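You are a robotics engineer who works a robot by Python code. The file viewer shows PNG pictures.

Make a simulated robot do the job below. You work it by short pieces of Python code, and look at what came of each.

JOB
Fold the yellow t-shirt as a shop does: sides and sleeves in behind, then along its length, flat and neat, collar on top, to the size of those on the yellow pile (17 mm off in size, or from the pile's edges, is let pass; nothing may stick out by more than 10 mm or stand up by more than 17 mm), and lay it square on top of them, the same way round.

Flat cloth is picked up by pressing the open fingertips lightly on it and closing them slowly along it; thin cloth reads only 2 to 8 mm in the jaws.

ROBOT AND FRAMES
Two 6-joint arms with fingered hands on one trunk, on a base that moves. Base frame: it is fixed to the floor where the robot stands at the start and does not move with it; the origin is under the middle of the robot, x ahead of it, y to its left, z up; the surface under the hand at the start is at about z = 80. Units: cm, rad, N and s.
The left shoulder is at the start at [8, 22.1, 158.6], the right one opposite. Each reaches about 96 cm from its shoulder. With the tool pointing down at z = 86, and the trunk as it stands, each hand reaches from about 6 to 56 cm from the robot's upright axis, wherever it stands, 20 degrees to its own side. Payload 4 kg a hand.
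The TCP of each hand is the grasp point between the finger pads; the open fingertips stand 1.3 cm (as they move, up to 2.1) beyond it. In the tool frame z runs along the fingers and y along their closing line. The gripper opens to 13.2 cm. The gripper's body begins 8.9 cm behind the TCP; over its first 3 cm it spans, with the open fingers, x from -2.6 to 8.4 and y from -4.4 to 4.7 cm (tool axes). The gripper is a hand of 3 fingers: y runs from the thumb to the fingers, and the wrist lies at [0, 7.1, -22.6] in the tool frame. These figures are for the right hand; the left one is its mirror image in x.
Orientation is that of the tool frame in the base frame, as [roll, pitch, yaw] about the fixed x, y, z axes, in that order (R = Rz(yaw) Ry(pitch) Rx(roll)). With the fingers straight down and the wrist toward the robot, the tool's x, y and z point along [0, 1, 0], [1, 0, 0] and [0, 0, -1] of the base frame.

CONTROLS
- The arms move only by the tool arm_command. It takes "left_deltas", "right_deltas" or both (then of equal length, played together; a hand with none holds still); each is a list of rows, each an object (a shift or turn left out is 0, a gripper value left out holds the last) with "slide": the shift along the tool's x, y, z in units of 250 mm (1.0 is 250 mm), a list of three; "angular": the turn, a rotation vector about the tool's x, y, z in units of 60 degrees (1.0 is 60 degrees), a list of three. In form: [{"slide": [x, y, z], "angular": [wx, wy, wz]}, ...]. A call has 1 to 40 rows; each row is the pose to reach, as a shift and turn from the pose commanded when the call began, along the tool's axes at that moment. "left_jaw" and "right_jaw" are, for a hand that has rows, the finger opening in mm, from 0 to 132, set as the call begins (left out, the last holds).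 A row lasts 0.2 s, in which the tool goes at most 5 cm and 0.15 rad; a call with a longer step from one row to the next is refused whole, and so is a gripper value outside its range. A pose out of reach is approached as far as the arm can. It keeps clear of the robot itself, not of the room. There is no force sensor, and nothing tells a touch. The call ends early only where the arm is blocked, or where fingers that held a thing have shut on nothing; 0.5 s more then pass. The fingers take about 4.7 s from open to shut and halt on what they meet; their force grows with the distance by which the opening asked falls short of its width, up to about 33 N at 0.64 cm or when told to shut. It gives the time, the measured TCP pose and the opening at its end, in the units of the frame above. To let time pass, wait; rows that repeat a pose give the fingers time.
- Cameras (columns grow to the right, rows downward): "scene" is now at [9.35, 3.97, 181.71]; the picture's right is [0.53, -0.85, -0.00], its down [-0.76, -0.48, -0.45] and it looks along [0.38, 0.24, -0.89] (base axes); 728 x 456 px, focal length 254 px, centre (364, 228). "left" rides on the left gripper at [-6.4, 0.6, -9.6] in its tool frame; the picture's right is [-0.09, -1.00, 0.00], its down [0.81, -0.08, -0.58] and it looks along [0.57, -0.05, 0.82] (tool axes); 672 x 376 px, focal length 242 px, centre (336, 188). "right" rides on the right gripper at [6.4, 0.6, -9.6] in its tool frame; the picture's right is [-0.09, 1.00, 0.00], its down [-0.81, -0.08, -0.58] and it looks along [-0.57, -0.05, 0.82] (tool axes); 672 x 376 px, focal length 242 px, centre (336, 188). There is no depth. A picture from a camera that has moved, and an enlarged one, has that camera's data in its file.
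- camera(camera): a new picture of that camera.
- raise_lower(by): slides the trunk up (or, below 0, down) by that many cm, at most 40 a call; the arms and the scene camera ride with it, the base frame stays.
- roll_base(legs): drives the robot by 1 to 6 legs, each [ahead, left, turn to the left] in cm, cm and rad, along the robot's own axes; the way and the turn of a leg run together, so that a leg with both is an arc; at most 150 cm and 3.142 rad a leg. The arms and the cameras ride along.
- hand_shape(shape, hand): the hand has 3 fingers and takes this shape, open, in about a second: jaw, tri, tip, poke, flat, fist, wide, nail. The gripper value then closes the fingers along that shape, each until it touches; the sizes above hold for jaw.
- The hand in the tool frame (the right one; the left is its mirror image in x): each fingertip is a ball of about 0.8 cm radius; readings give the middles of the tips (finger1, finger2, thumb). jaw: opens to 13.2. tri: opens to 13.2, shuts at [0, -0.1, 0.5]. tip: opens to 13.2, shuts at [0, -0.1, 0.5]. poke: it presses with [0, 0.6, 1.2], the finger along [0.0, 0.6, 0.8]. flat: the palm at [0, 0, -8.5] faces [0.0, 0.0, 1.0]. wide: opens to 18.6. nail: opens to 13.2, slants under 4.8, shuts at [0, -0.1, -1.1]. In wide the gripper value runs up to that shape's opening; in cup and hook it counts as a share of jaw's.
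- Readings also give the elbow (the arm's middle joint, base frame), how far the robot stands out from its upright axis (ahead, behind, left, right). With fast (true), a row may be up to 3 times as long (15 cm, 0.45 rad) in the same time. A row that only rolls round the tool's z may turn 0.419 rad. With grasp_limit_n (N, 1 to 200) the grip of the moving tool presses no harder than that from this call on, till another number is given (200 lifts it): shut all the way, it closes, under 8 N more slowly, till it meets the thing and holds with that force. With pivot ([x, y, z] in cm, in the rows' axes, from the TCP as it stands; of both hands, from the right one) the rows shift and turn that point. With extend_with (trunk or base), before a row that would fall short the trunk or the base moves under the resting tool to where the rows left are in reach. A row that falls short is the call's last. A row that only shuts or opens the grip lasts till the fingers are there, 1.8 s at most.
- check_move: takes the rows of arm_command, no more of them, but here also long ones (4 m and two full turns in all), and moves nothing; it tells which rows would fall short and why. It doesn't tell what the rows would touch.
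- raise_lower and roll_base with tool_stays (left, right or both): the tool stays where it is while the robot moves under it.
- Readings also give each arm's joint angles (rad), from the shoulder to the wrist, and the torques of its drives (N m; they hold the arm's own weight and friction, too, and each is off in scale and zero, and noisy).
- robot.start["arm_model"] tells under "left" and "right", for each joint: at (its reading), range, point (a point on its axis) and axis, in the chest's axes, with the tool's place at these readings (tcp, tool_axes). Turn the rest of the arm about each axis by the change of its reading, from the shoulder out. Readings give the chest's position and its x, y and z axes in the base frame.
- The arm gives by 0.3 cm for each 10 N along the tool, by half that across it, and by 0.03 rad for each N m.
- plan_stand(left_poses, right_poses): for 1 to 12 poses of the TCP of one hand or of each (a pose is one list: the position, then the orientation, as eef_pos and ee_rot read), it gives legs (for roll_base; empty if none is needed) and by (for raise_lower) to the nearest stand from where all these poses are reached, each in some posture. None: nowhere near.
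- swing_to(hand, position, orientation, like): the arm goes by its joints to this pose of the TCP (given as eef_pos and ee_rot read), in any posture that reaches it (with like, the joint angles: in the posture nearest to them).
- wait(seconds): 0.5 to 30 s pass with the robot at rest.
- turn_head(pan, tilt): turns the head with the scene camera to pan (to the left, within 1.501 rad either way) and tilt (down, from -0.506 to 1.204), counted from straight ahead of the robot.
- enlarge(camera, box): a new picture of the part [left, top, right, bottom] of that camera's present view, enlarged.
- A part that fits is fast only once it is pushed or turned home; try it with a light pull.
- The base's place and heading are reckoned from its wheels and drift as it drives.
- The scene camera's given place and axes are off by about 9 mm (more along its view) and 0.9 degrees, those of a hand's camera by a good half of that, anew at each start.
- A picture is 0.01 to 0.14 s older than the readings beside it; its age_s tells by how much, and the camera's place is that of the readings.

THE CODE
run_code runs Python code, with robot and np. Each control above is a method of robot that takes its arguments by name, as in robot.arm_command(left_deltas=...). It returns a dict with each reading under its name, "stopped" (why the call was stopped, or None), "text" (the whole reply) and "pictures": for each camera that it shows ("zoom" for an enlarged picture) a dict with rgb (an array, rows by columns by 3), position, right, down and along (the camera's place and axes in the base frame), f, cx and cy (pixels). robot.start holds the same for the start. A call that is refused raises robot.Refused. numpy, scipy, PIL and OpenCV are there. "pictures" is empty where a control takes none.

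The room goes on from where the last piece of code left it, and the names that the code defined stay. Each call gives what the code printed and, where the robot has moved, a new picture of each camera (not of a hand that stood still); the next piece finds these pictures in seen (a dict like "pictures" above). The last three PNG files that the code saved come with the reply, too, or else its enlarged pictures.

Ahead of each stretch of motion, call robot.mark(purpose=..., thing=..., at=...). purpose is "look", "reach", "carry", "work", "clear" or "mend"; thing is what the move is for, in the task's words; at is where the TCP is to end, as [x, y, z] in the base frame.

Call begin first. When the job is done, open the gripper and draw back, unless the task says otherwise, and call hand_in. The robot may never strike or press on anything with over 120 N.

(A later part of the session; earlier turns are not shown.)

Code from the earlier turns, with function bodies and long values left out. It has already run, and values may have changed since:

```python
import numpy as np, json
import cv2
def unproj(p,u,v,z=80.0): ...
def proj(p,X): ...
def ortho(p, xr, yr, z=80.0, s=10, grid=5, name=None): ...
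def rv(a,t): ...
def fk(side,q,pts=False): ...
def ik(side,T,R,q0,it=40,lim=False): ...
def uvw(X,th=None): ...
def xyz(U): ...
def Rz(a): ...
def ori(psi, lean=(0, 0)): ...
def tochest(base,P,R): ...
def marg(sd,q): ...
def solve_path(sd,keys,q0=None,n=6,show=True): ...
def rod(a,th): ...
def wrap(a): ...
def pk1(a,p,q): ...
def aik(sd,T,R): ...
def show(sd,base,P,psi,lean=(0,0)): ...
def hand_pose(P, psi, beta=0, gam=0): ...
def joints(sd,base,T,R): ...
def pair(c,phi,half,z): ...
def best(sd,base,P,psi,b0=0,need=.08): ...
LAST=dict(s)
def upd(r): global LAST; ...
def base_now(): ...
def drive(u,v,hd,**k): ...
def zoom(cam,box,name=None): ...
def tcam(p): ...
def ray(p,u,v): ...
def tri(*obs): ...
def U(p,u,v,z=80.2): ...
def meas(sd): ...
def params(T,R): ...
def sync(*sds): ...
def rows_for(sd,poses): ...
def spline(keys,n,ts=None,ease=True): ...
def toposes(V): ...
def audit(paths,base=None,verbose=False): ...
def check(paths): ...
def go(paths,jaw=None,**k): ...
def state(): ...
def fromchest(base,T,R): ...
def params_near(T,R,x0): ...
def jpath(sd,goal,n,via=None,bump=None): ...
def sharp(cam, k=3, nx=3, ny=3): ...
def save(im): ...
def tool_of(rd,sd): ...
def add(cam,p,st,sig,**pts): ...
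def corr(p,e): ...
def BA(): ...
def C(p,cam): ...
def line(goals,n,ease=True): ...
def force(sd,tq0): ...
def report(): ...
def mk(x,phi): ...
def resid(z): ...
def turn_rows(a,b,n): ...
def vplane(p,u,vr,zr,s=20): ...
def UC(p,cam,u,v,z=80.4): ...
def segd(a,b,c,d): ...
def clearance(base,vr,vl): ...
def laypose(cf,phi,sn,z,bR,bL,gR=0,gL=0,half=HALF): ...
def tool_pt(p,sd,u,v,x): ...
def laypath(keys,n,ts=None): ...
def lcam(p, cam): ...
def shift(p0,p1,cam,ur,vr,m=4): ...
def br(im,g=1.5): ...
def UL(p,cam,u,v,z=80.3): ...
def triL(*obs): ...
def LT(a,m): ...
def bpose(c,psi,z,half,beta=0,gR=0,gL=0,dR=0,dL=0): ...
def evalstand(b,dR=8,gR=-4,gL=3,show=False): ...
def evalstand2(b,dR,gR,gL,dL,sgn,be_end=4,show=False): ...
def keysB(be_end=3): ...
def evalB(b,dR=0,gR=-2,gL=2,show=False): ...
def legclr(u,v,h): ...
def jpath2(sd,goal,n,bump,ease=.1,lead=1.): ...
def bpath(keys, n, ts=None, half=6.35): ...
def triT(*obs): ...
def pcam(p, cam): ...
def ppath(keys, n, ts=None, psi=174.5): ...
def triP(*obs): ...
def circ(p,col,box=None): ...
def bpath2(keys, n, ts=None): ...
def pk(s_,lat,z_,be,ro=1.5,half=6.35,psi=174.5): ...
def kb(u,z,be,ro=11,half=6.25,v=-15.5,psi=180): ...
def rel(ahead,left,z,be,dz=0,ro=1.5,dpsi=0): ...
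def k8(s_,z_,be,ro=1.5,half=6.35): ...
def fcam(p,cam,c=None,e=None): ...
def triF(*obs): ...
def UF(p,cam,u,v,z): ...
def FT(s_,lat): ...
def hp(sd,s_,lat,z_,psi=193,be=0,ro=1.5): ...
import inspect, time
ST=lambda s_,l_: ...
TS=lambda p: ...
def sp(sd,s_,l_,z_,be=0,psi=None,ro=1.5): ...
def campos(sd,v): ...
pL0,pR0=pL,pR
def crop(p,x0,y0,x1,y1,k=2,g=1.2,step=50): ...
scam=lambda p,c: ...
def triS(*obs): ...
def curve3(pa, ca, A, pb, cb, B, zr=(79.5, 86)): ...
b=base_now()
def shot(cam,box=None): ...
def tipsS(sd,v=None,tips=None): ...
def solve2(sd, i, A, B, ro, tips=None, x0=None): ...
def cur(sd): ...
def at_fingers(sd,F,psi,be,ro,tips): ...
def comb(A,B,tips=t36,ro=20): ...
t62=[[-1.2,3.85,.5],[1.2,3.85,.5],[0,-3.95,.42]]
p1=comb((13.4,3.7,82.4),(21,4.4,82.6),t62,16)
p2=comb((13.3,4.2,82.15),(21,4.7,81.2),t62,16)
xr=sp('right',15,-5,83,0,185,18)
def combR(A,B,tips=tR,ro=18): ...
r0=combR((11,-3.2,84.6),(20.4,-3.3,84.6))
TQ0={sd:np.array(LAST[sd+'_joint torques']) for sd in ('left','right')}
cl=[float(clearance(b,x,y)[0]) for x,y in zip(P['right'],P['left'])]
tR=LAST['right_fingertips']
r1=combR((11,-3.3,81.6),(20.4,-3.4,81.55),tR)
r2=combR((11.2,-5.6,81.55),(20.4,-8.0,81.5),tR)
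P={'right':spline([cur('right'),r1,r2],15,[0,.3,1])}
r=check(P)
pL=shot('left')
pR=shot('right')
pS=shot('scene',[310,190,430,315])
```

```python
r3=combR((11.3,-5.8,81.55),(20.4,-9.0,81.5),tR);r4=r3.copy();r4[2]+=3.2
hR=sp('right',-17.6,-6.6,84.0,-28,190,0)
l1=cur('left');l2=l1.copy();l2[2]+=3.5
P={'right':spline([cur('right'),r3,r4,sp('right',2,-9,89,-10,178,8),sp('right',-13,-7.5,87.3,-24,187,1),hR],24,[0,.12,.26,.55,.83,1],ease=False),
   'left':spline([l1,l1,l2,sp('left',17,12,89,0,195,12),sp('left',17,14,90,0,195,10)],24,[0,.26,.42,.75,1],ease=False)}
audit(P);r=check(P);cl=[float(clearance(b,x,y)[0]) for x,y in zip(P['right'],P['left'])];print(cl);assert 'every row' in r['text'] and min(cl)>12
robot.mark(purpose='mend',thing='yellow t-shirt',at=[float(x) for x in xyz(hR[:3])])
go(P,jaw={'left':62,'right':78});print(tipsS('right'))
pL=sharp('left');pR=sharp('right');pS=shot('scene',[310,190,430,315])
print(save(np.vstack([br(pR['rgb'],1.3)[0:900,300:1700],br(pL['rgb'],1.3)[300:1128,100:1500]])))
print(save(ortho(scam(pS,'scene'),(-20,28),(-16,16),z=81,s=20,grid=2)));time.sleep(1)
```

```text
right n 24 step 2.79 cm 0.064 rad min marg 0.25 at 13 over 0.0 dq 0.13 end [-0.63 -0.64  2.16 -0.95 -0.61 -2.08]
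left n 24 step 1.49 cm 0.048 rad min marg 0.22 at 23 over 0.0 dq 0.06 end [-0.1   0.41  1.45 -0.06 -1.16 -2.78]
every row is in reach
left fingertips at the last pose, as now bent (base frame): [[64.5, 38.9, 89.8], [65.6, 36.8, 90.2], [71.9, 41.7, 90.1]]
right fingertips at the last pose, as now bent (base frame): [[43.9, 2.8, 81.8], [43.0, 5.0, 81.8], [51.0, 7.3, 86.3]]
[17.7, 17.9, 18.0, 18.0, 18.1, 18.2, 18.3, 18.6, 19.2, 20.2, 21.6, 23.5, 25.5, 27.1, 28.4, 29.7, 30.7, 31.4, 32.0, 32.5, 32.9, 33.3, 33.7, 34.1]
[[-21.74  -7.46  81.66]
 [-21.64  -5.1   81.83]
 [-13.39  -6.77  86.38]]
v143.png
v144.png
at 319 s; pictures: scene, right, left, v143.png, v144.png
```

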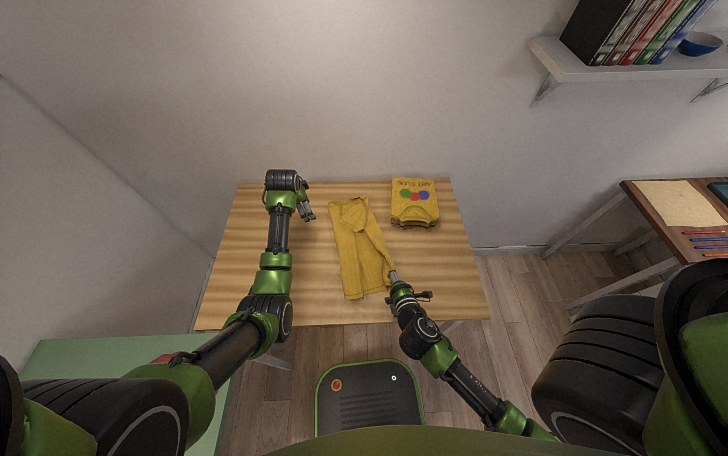

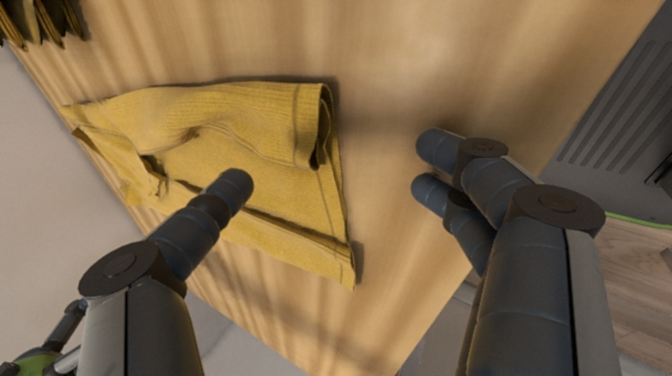

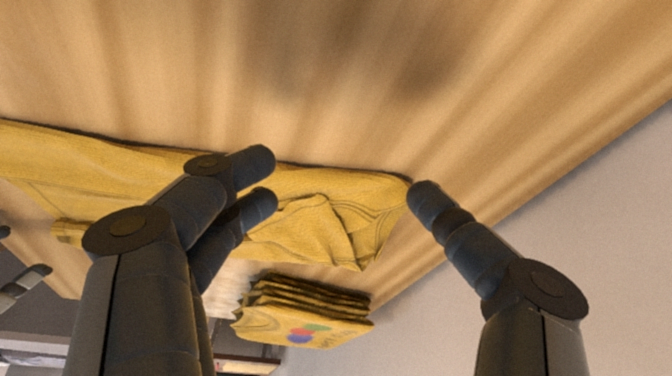

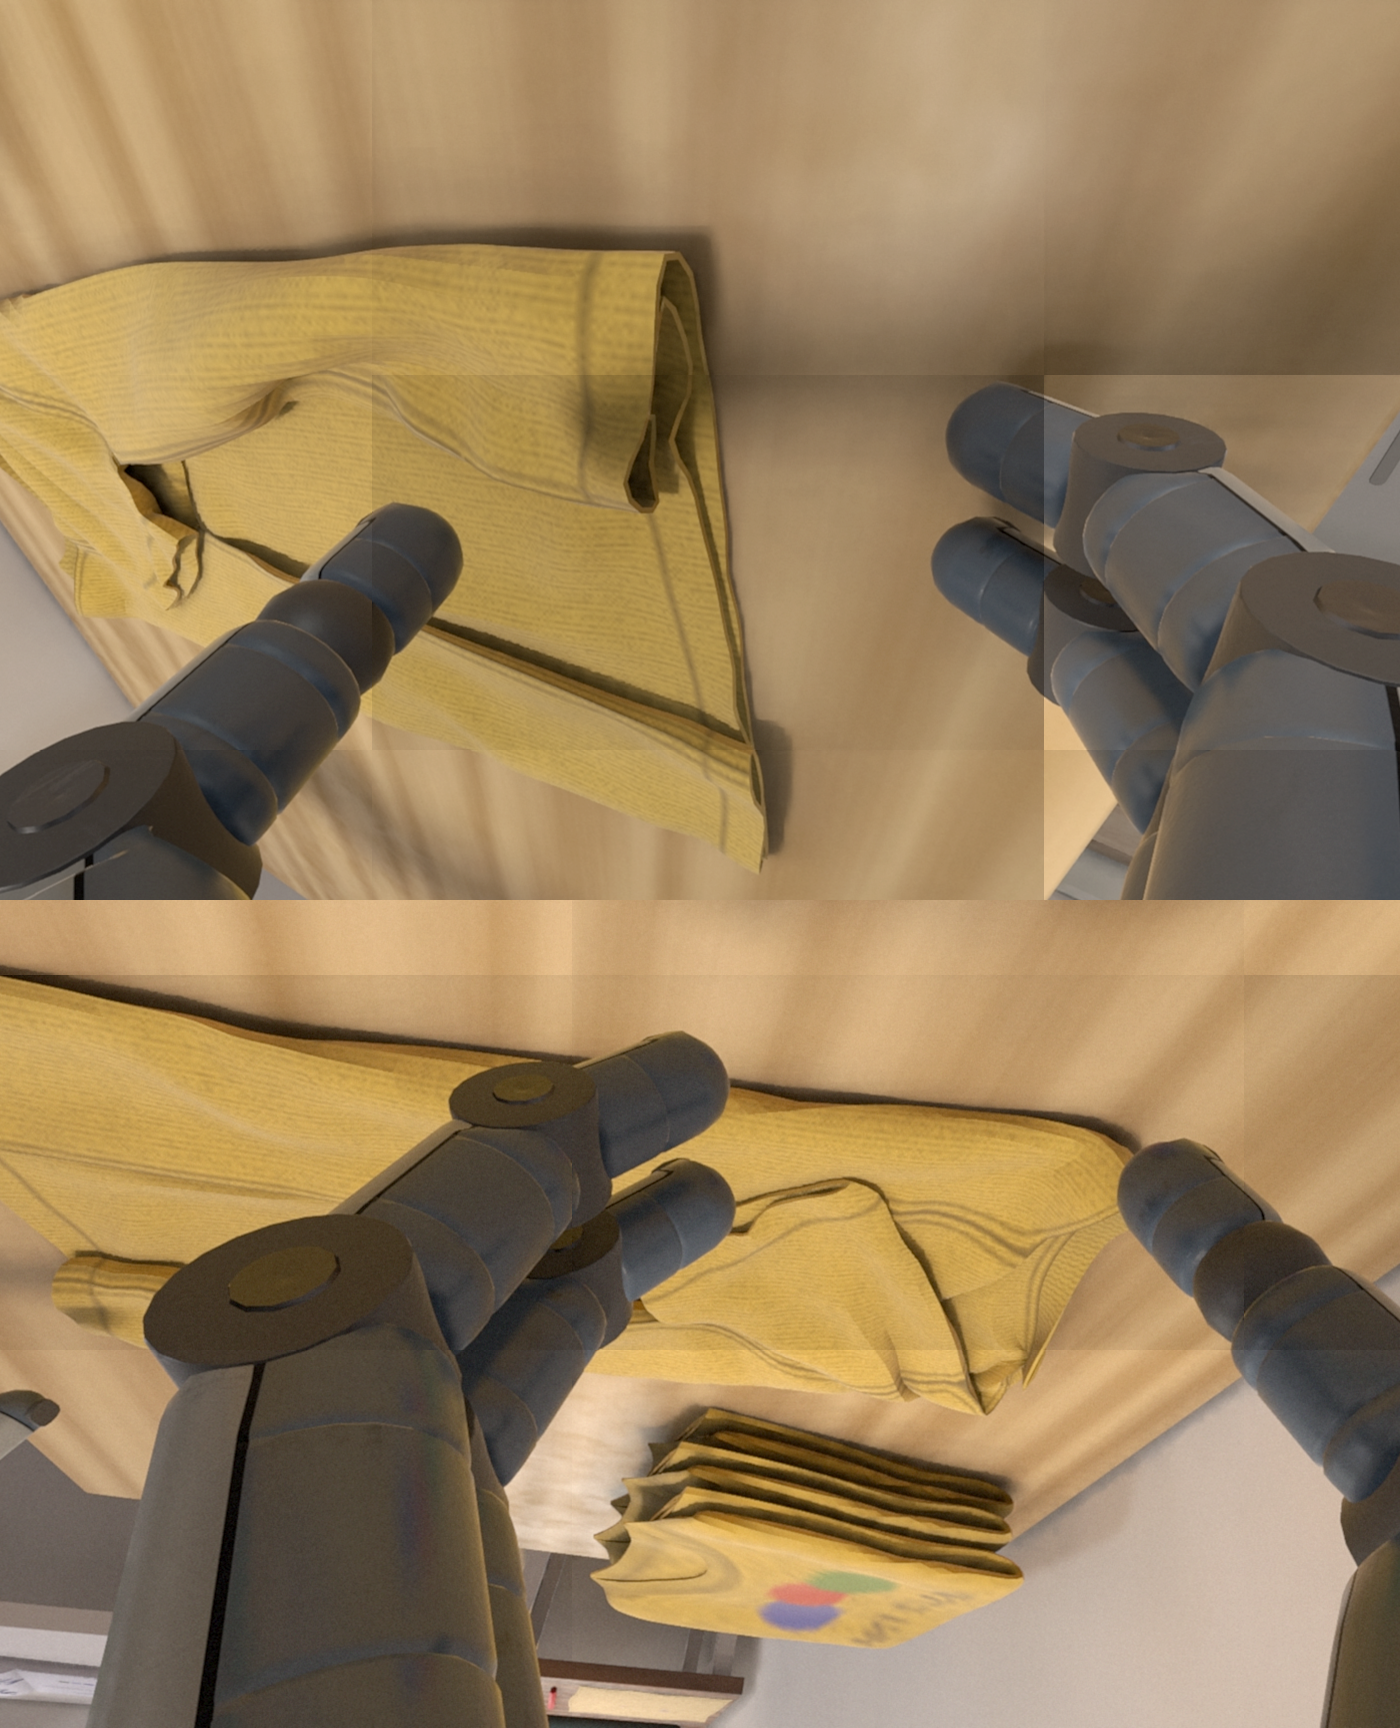

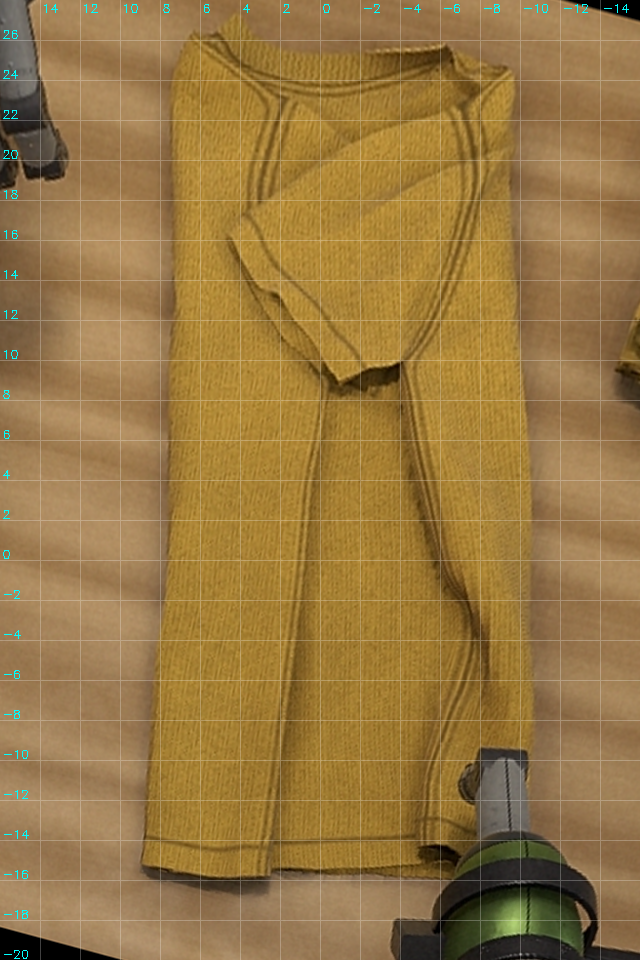

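```python
pzA=shot('right',[270,70,380,200]);print(scam(pzA,'right')['position']);print(save(crop(pzA,230,0,450,376,k=3.5,g=1.3,step=25)))
pS=shot('scene',[365,262,405,302]);print(save(ortho(scam(pS,'scene'),(-18,-4),(-13,1),z=81,s=50,grid=1)));time.sleep(1)
```

```text
[-23.5  -12.51  92.59]
v145.png
v146.png
at 319 s; pictures: v145.png, v146.png
```

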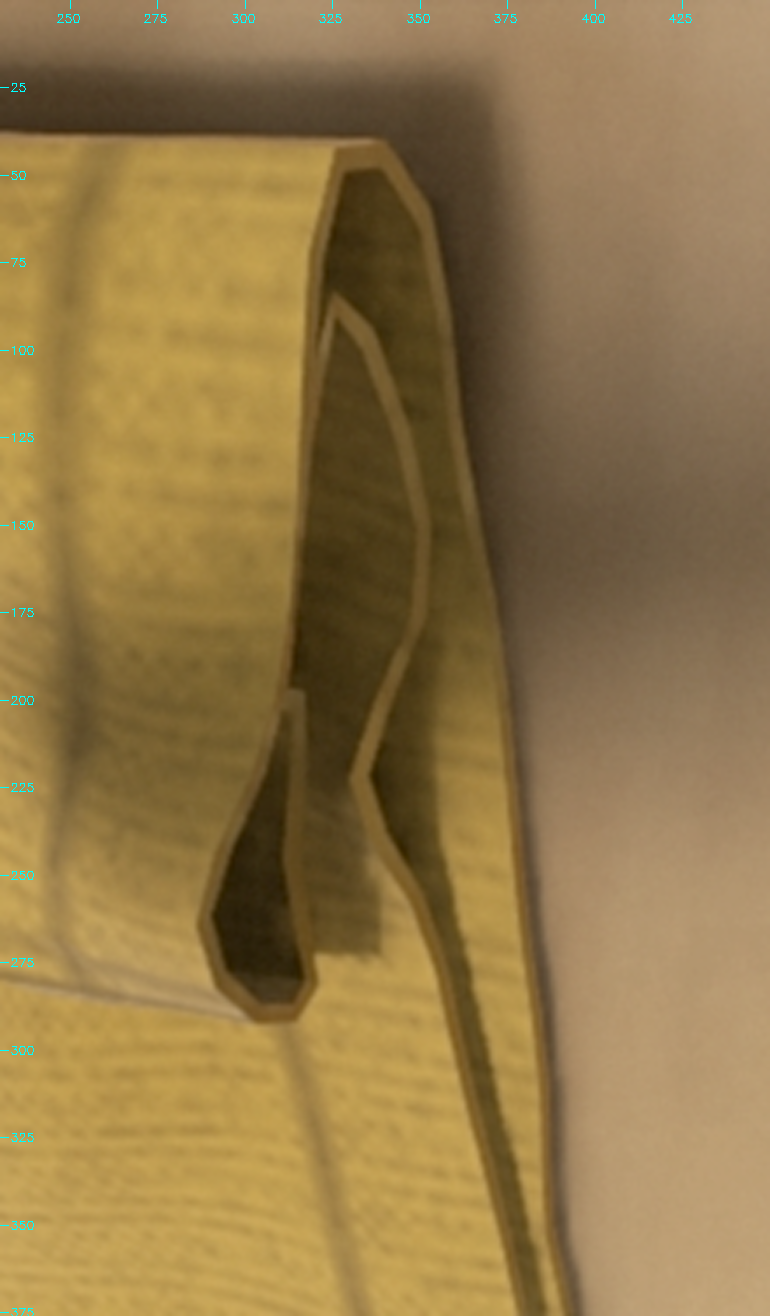

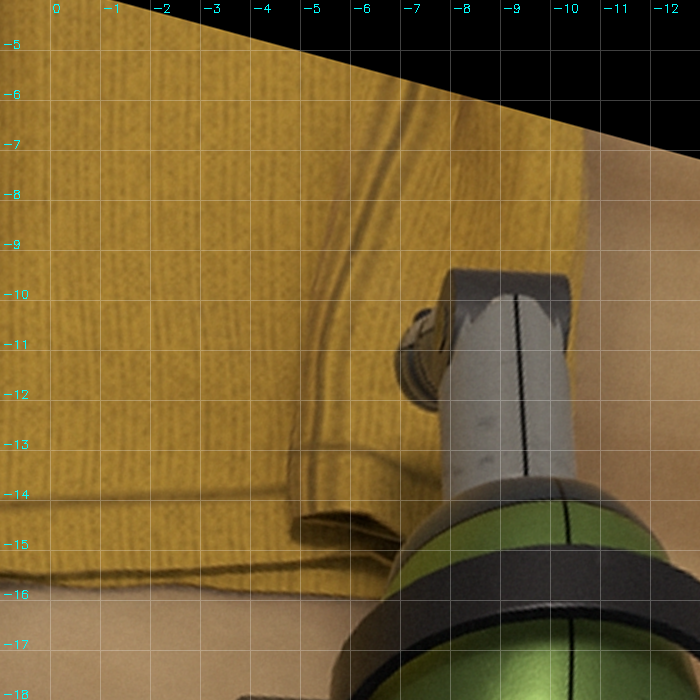

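```python
def viaS(p,cam,uv,S):
    w,_=proj(scam(pS,'scene'),np.array([[S[0],S[1],81.]]));return triS((p,cam,*uv),(pS,'scene',*w[0]))
print('top',viaS(pzA,'right',(289,262),(-14.25,-5.9)));print('tip',viaS(pzA,'right',(306,291),(-14.5,-4.8)));print('low',viaS(pzA,'right',(320,278),(-14.85,-5.0)))
print('back ridge',viaS(pzA,'right',(333,222),(-15.1,-6.2)));print('stitch',viaS(pzA,'right',(247,260),(-12.9,-5.9)))
for uv in [(313,200),(318,120),(328,45)]: print(uv,[unproj(scam(pzA,'right'),*uv,z_).round(1).tolist() for z_ in (81.3,81.8,82.3)])
```

```text
top (array([-14.46,  -5.79,  81.64]), 0.01)
tip (array([-14.5 ,  -4.8 ,  81.24]), 0.08)
low (array([-14.78,  -5.04,  80.98]), 0.07)
back ridge (array([-14.97,  -6.27,  80.49]), 0.04)
stitch (array([-13.19,  -5.74,  81.65]), 0.07)
(313, 200) [[-15.2, -7.2, 81.3], [-15.6, -7.4, 81.8], [-15.9, -7.6, 82.3]]
(318, 120) [[-15.7, -8.8, 81.3], [-16.0, -9.0, 81.8], [-16.4, -9.2, 82.3]]
(328, 45) [[-16.2, -10.2, 81.3], [-16.5, -10.3, 81.8], [-16.9, -10.4, 82.3]]
at 319 s; pictures: none, as the robot has not moved
```

```python
hR=sp('right',-7.0,-7.6,85.8,0,102,0)
P={'right':spline([cur('right'),sp('right',-13.5,-7.2,87.3,-14,150,0),hR],15,[0,.45,1])};audit(P);r=check(P)
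cl=[float(clearance(b,x,cur('left'))[0]) for x in P['right']];print(cl);assert 'every row' in r['text'] and min(cl)>12
robot.mark(purpose='mend',thing='yellow t-shirt',at=[float(x) for x in xyz(hR[:3])])
go(P,jaw=52);print(tipsS('right'))
pR0=pR;pR=sharp('right');print(scam(pR,'right')['position']);print(save(crop(pR,500,0,1500,900,k=1.5,g=1.3)));print(save(crop(pR0,400,150,1100,600,k=2,g=1.3)));time.sleep(1)
```

```text
right n 15 step 1.19 cm 0.171 rad min marg 0.01 at 14 over 0.0 dq 0.16 end [-0.44  0.14  1.73 -0.74 -2.   -1.54]
every row is in reach
right fingertips at the last pose, as now bent (base frame): [[54.0, 13.4, 85.7], [56.2, 14.3, 85.8], [59.2, 5.4, 85.9]]
[33.4, 32.5, 31.3, 29.6, 27.8, 25.9, 24.3, 23.0, 22.3, 21.9, 21.7, 21.7, 21.9, 21.9, 22.0]
Traceback (most recent call last):
  File "code138", line 5, in <module>
    go(P,jaw=52);print(tipsS('right'))
    ~~^^^^^^^^^^
  File "code12", line 36, in go
    r=upd(robot.arm_command(**a,**k))
          ~~~~~~~~~~~~~~~~~^^^^^^^^^
Refused: row 6 steps farther than a row can; nothing moved
at 319 s; pictures: scene
```

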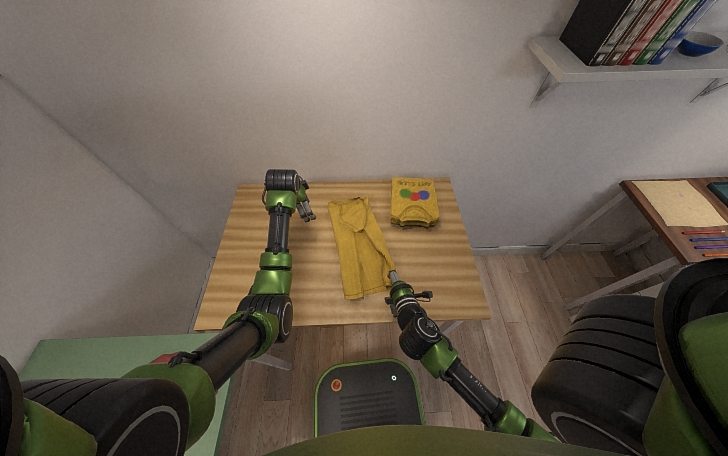

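```python
for be,ro in ((0,0),(6,0),(6,6),(12,0)):
    print(be,ro,[round(float(np.min(marg('right',joints('right',b,*hand_pose(v[:3],*v[3:]))[0]))),2) for v in (sp('right',-7,-7.6,85.8,be,105,ro),sp('right',-7,-7.6,81.7,be,105,ro),sp('right',-7,-3,85.5,be,105,ro))])
hR=sp('right',-7.0,-7.6,85.6,6,105,2)
P={'right':spline([cur('right'),sp('right',-13.5,-7.2,87.0,-12,150,0),hR],19,[0,.45,1])};audit(P);r=check(P)
assert 'every row' in r['text']
robot.mark(purpose='mend',thing='yellow t-shirt',at=[float(x) for x in xyz(hR[:3])])
go(P,jaw=52);print(tipsS('right'))
pR0=pR;pR=sharp('right');print(scam(pR,'right')['position']);print(save(crop(pR,500,0,1500,900,k=1.5,g=1.3)));print(save(crop(pR0,400,150,1100,600,k=2,g=1.3)));time.sleep(1)
```

```text
0 0 [0.04, 0.13, -0.01]
6 0 [0.06, 0.15, 0.01]
6 6 [0.12, 0.22, 0.07]
12 0 [0.07, 0.18, 0.04]
right n 19 step 0.94 cm 0.134 rad min marg 0.08 at 18 over 0.0 dq 0.12 end [-0.39  0.1   1.8  -0.63 -1.92 -1.57]
every row is in reach
right fingertips at the last pose, as now bent (base frame): [[53.8, 13.2, 86.0], [55.9, 14.2, 86.1], [59.4, 5.5, 85.2]]
[[ -8.25  -4.05  86.03]
 [ -5.78  -4.    86.1 ]
 [ -6.76 -10.92  85.4 ]]
[-13.62  -7.8   95.63]
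v147.png
v148.png
at 324 s; pictures: scene, right, v147.png, v148.png
```

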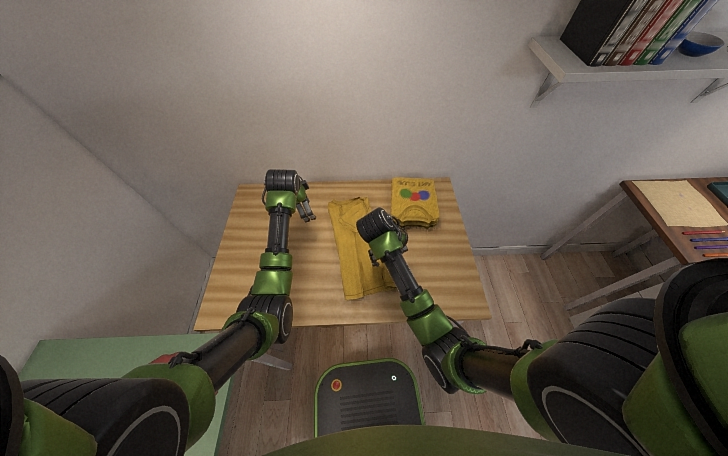

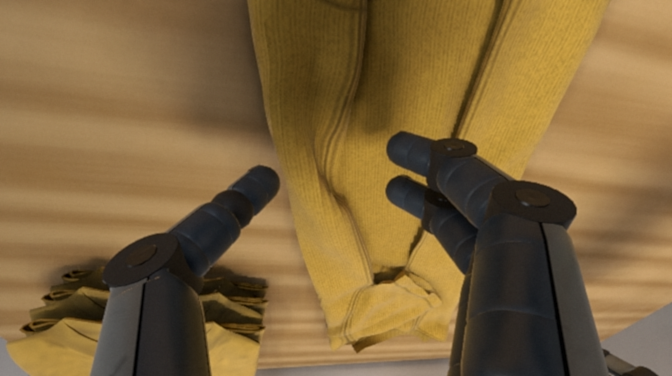

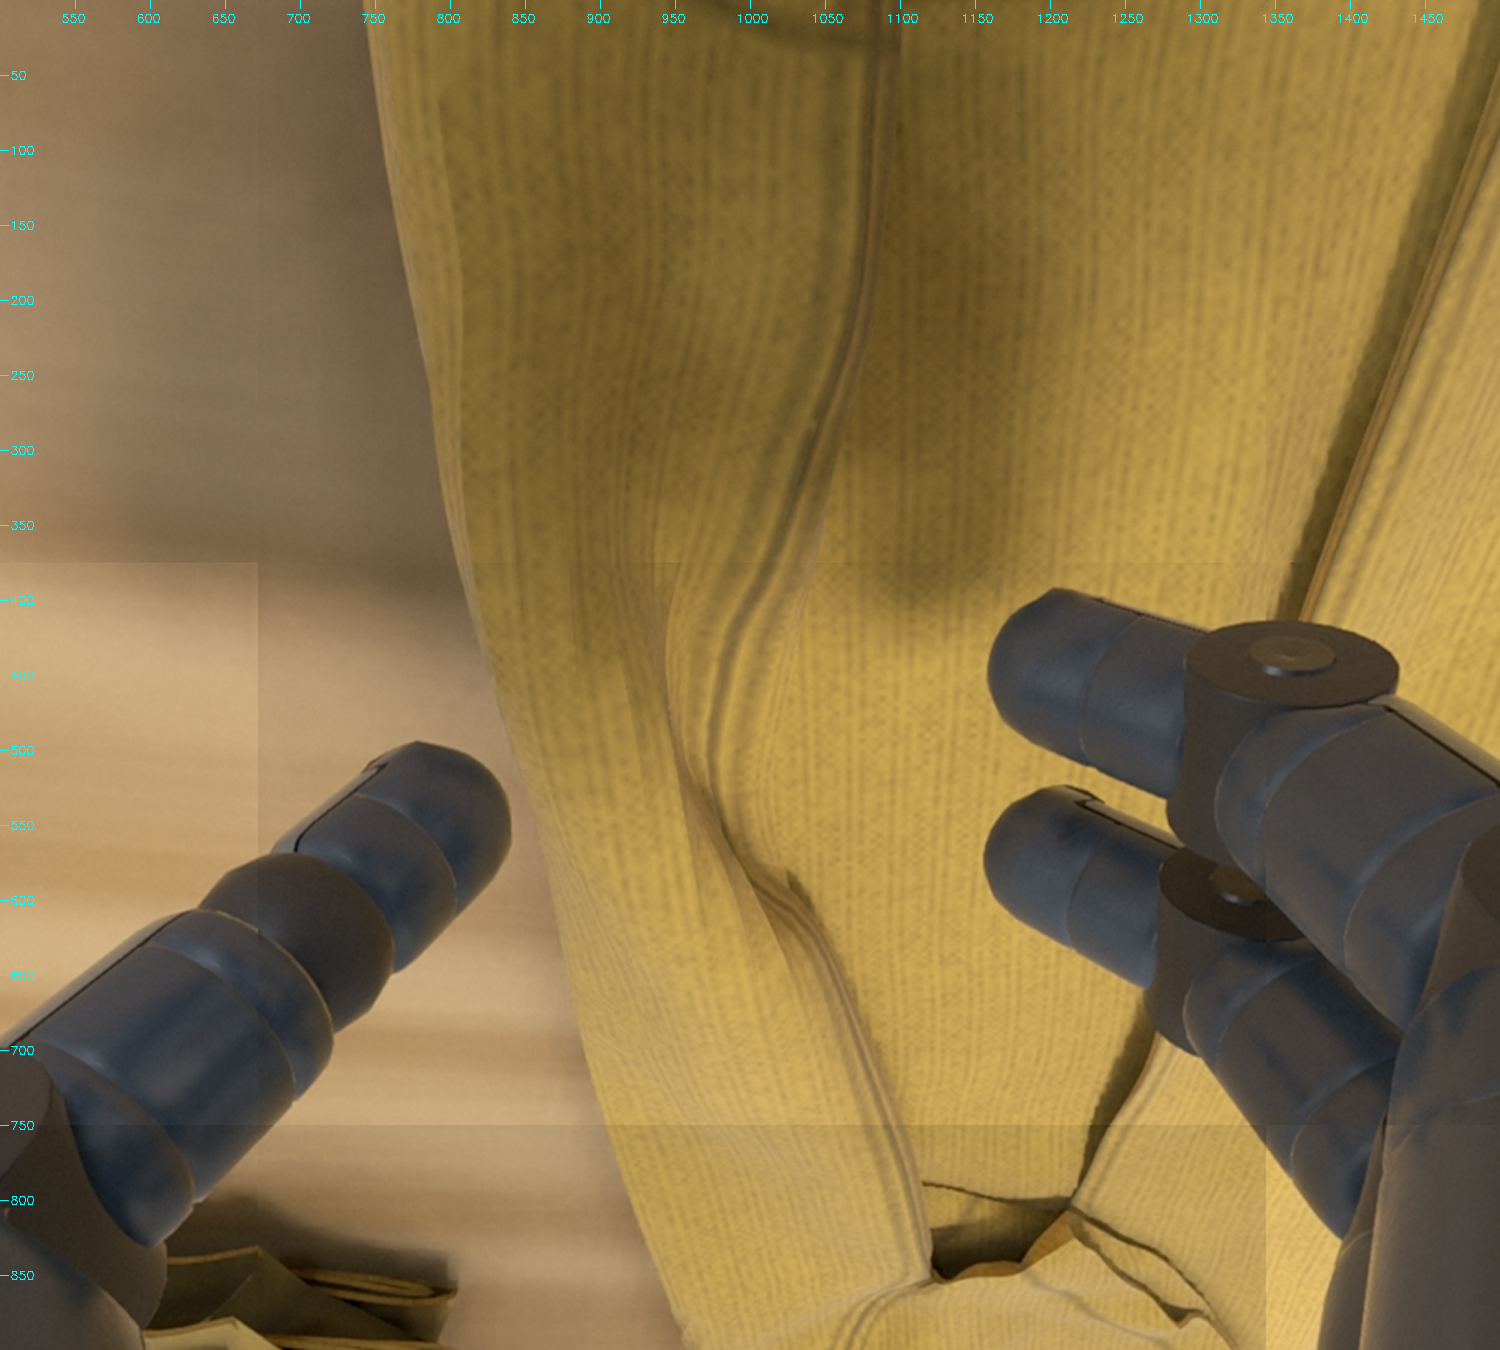

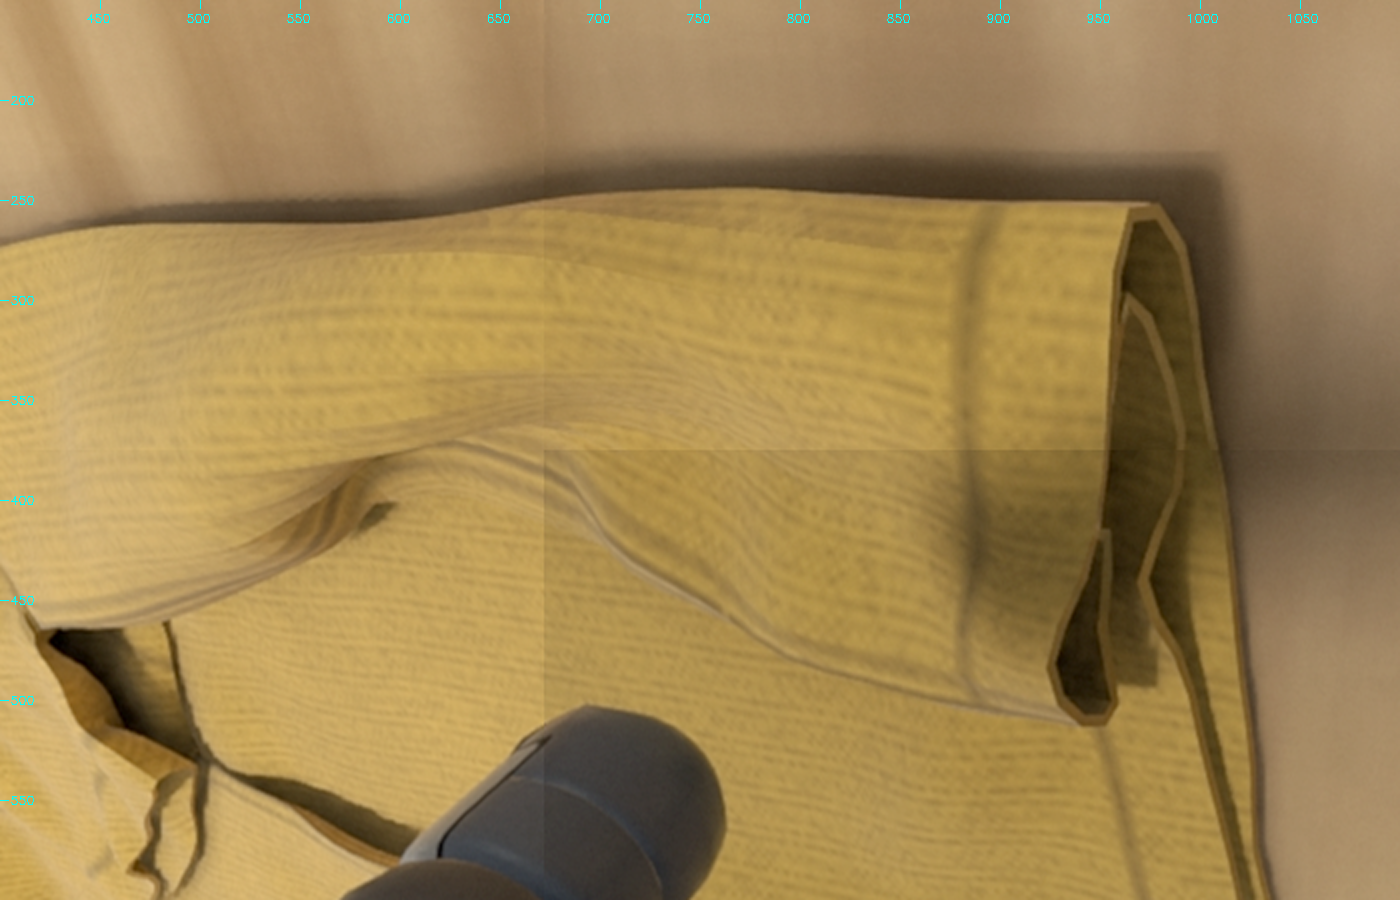

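```python
TQ0={sd:np.array(LAST[sd+'_joint torques']) for sd in ('left','right')}
g0=sp('right',-10.3,-6.35,83.4,-1,103,2);g1=sp('right',-10.4,-6.3,81.38,-2,103,2)
t42=[[1.2,2.85,.5],[-1.2,2.85,.5],[0,-2.95,.42]];print(tipsS('right',g1,t42))
P={'right':spline([cur('right'),g0,g1],9,[0,.55,1])};audit(P);r=check(P);assert 'every row' in r['text']
robot.mark(purpose='mend',thing='yellow t-shirt',at=[float(x) for x in xyz(g1[:3])])
go(P,jaw=42);report();print(tipsS('right'))
pz=shot('right',[200,50,480,260]);print(save(cv2.resize(br(pz['rgb'],1.3),None,fx=2,fy=2,interpolation=cv2.INTER_CUBIC)));time.sleep(1)
```

```text
[[-11.59  -3.4   81.29]
 [ -9.19  -3.4   81.37]
 [-10.42  -9.19  81.61]]
right n 9 step 1.17 cm 0.035 rad min marg 0.04 at 3 over 0.0 dq 0.04 end [-0.52  0.03  1.73 -0.74 -1.93 -1.4 ]
every row is in reach
right fingertips at the last pose, as now bent (base frame): [[50.9, 11.7, 81.2], [53.0, 12.8, 81.3], [55.1, 6.2, 81.6]]
right cmd z 81.38 z 81.36 F 1.3 gap 4.13 [[1.22, 2.83, 0.6], [-1.24, 2.93, 0.47], [-0.02, -3.04, 0.36]] [-0.67, 11.57, -0.4, 4.07, -0.31, -0.06, 0.13]
left cmd z 90.00 z 89.94 F 0.1 gap 6.21 [[-1.21, 3.88, 0.45], [1.23, 3.84, 0.51], [0.0, -4.14, 0.4]] [0.37, 15.98, -0.28, 6.74, -0.03, 0.91, 0.47]
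[[-11.51  -3.22  81.19]
 [ -9.05  -3.13  81.39]
 [-10.31  -9.08  81.64]]
v149.png
at 326 s; pictures: scene, right, v149.png
```

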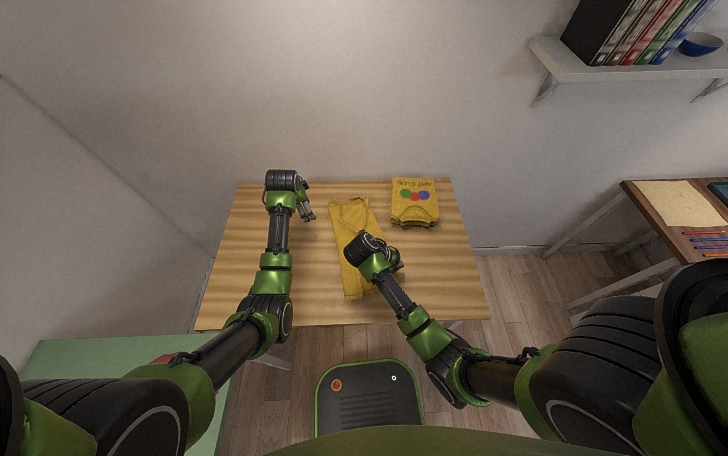

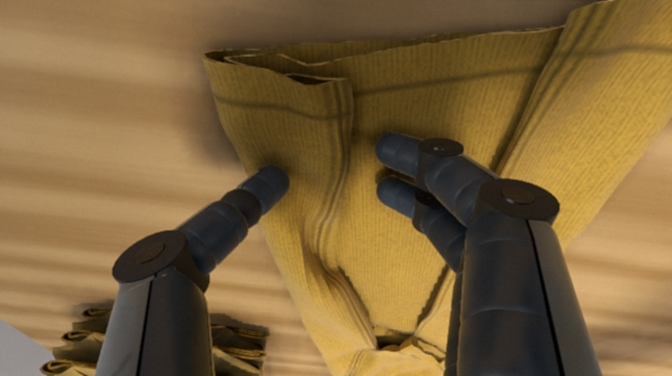

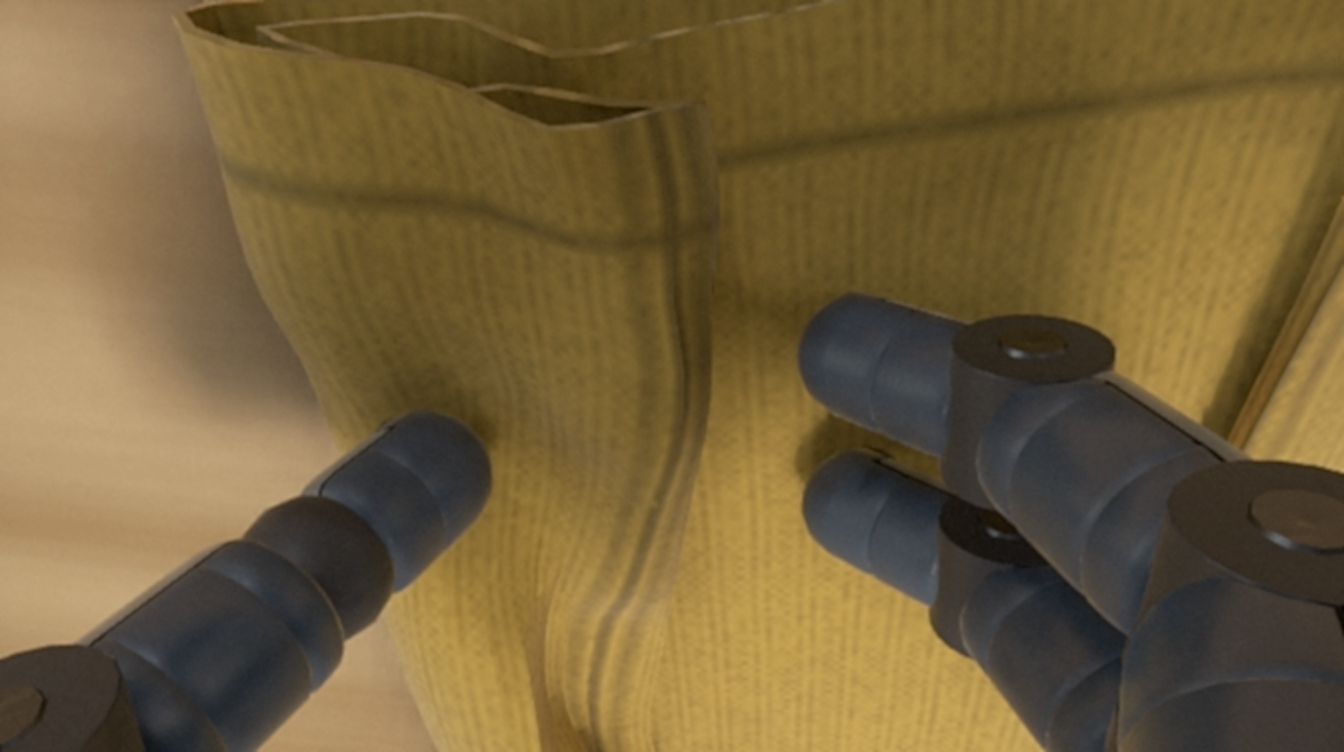

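```python
g2=sp('right',-10.4,-6.4,81.45,1,103,0.5)
V=spline([cur('right'),g2],2,ease=False);P={'right':np.vstack([V,np.tile(V[-1],(7,1))])};audit(P)
go(P,jaw=0,grasp_limit_n=7);report();print(tipsS('right'))
pz=shot('right',[200,50,480,260]);print(save(cv2.resize(br(pz['rgb'],1.3),None,fx=2,fy=2,interpolation=cv2.INTER_CUBIC)));time.sleep(1)
```

```text
right n 9 step 0.07 cm 0.029 rad min marg 0.08 at 0 over 0.0 dq 0.03 end [-0.49  0.03  1.73 -0.69 -1.93 -1.43]
right cmd z 81.45 z 81.49 F 1.7 gap 0.0 [[1.19, 0.49, 0.72], [-1.18, 0.68, 0.64], [0.0, -0.94, 0.57]] [-0.29, 11.38, -0.3, 4.26, -0.22, -0.15, -0.03]
left cmd z 90.00 z 89.93 F -0.2 gap 6.21 [[-1.21, 3.88, 0.45], [1.23, 3.84, 0.51], [0.0, -4.14, 0.4]] [0.47, 16.17, -0.15, 6.96, -0.01, 0.87, 0.5]
[[-11.49  -5.71  81.32]
 [ -9.12  -5.54  81.42]
 [-10.31  -7.15  81.45]]
v150.png
at 328 s; pictures: scene, right, v150.png
```

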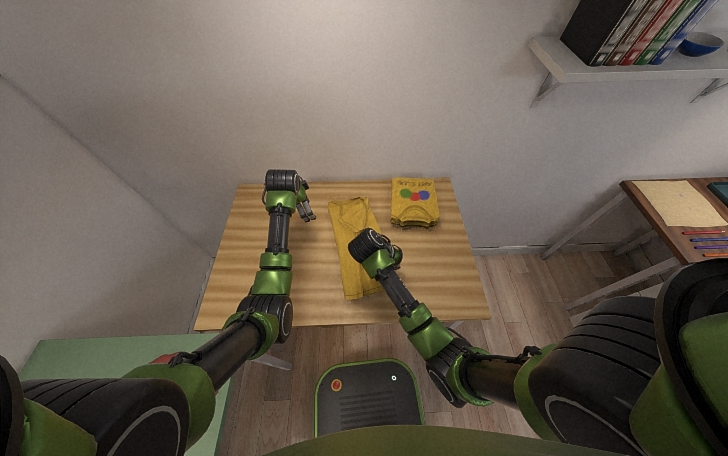

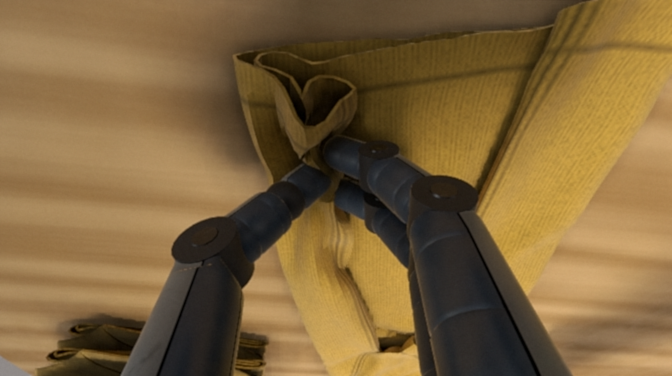

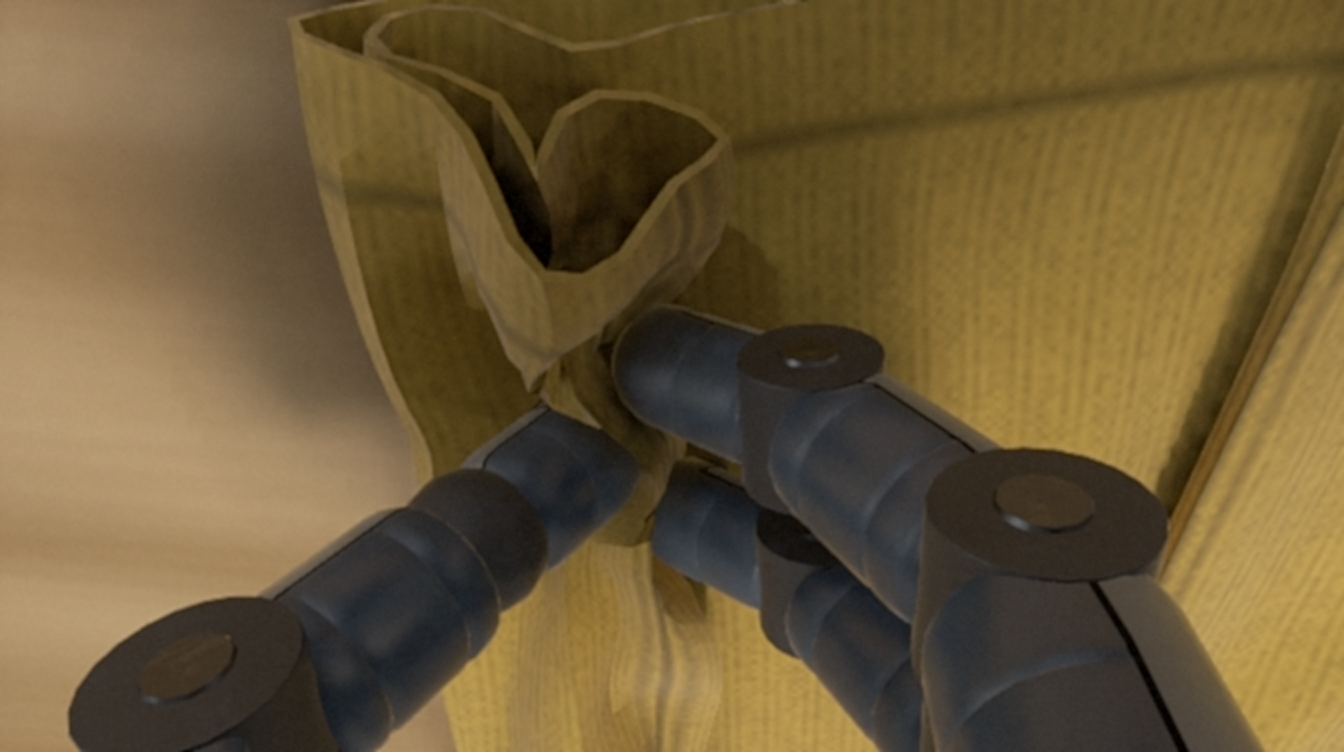

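```python
g3=sp('right',-10.6,-5.6,83.0,2,103,3);g4=sp('right',-10.8,-4.1,82.9,2,103,3)
P={'right':spline([cur('right'),g3,g4],7)};audit(P);r=check(P);assert 'every row' in r['text']
robot.mark(purpose='mend',thing='yellow t-shirt',at=[float(x) for x in xyz(g4[:3])])
go(P,grasp_limit_n=10);report()
pR=sharp('right');pS=shot('scene',[310,190,430,315]);print(save(br(pR['rgb'],1.3)[0:1128,400:1700]))
print(save(np.hstack([ortho(scam(q,c),(-20,14),(-14,12),z=80.8,s=28,grid=2) for q,c in ((pS,'scene'),(pR,'right'))])));time.sleep(1)
```

```text
right n 7 step 0.68 cm 0.018 rad min marg 0.04 at 6 over 0.0 dq 0.03 end [-0.54  0.02  1.79 -0.69 -1.96 -1.39]
every row is in reach
right fingertips at the last pose, as now bent (base frame): [[50.8, 10.9, 82.7], [52.9, 12.1, 82.9], [52.5, 10.2, 82.8]]
right cmd z 82.90 z 82.86 F 1.0 gap 0.0 [[1.19, 0.49, 0.72], [-1.2, 0.54, 0.61], [-0.02, -0.82, 0.59]] [-0.57, 11.32, -0.3, 4.74, -0.22, -0.1, 0.08]
left cmd z 90.00 z 89.94 F 0.1 gap 6.21 [[-1.21, 3.88, 0.45], [1.23, 3.84, 0.51], [0.0, -4.14, 0.4]] [0.42, 15.82, -0.09, 6.88, -0.02, 0.86, 0.48]
v151.png
v152.png
at 330 s; pictures: scene, right, v151.png, v152.png
```

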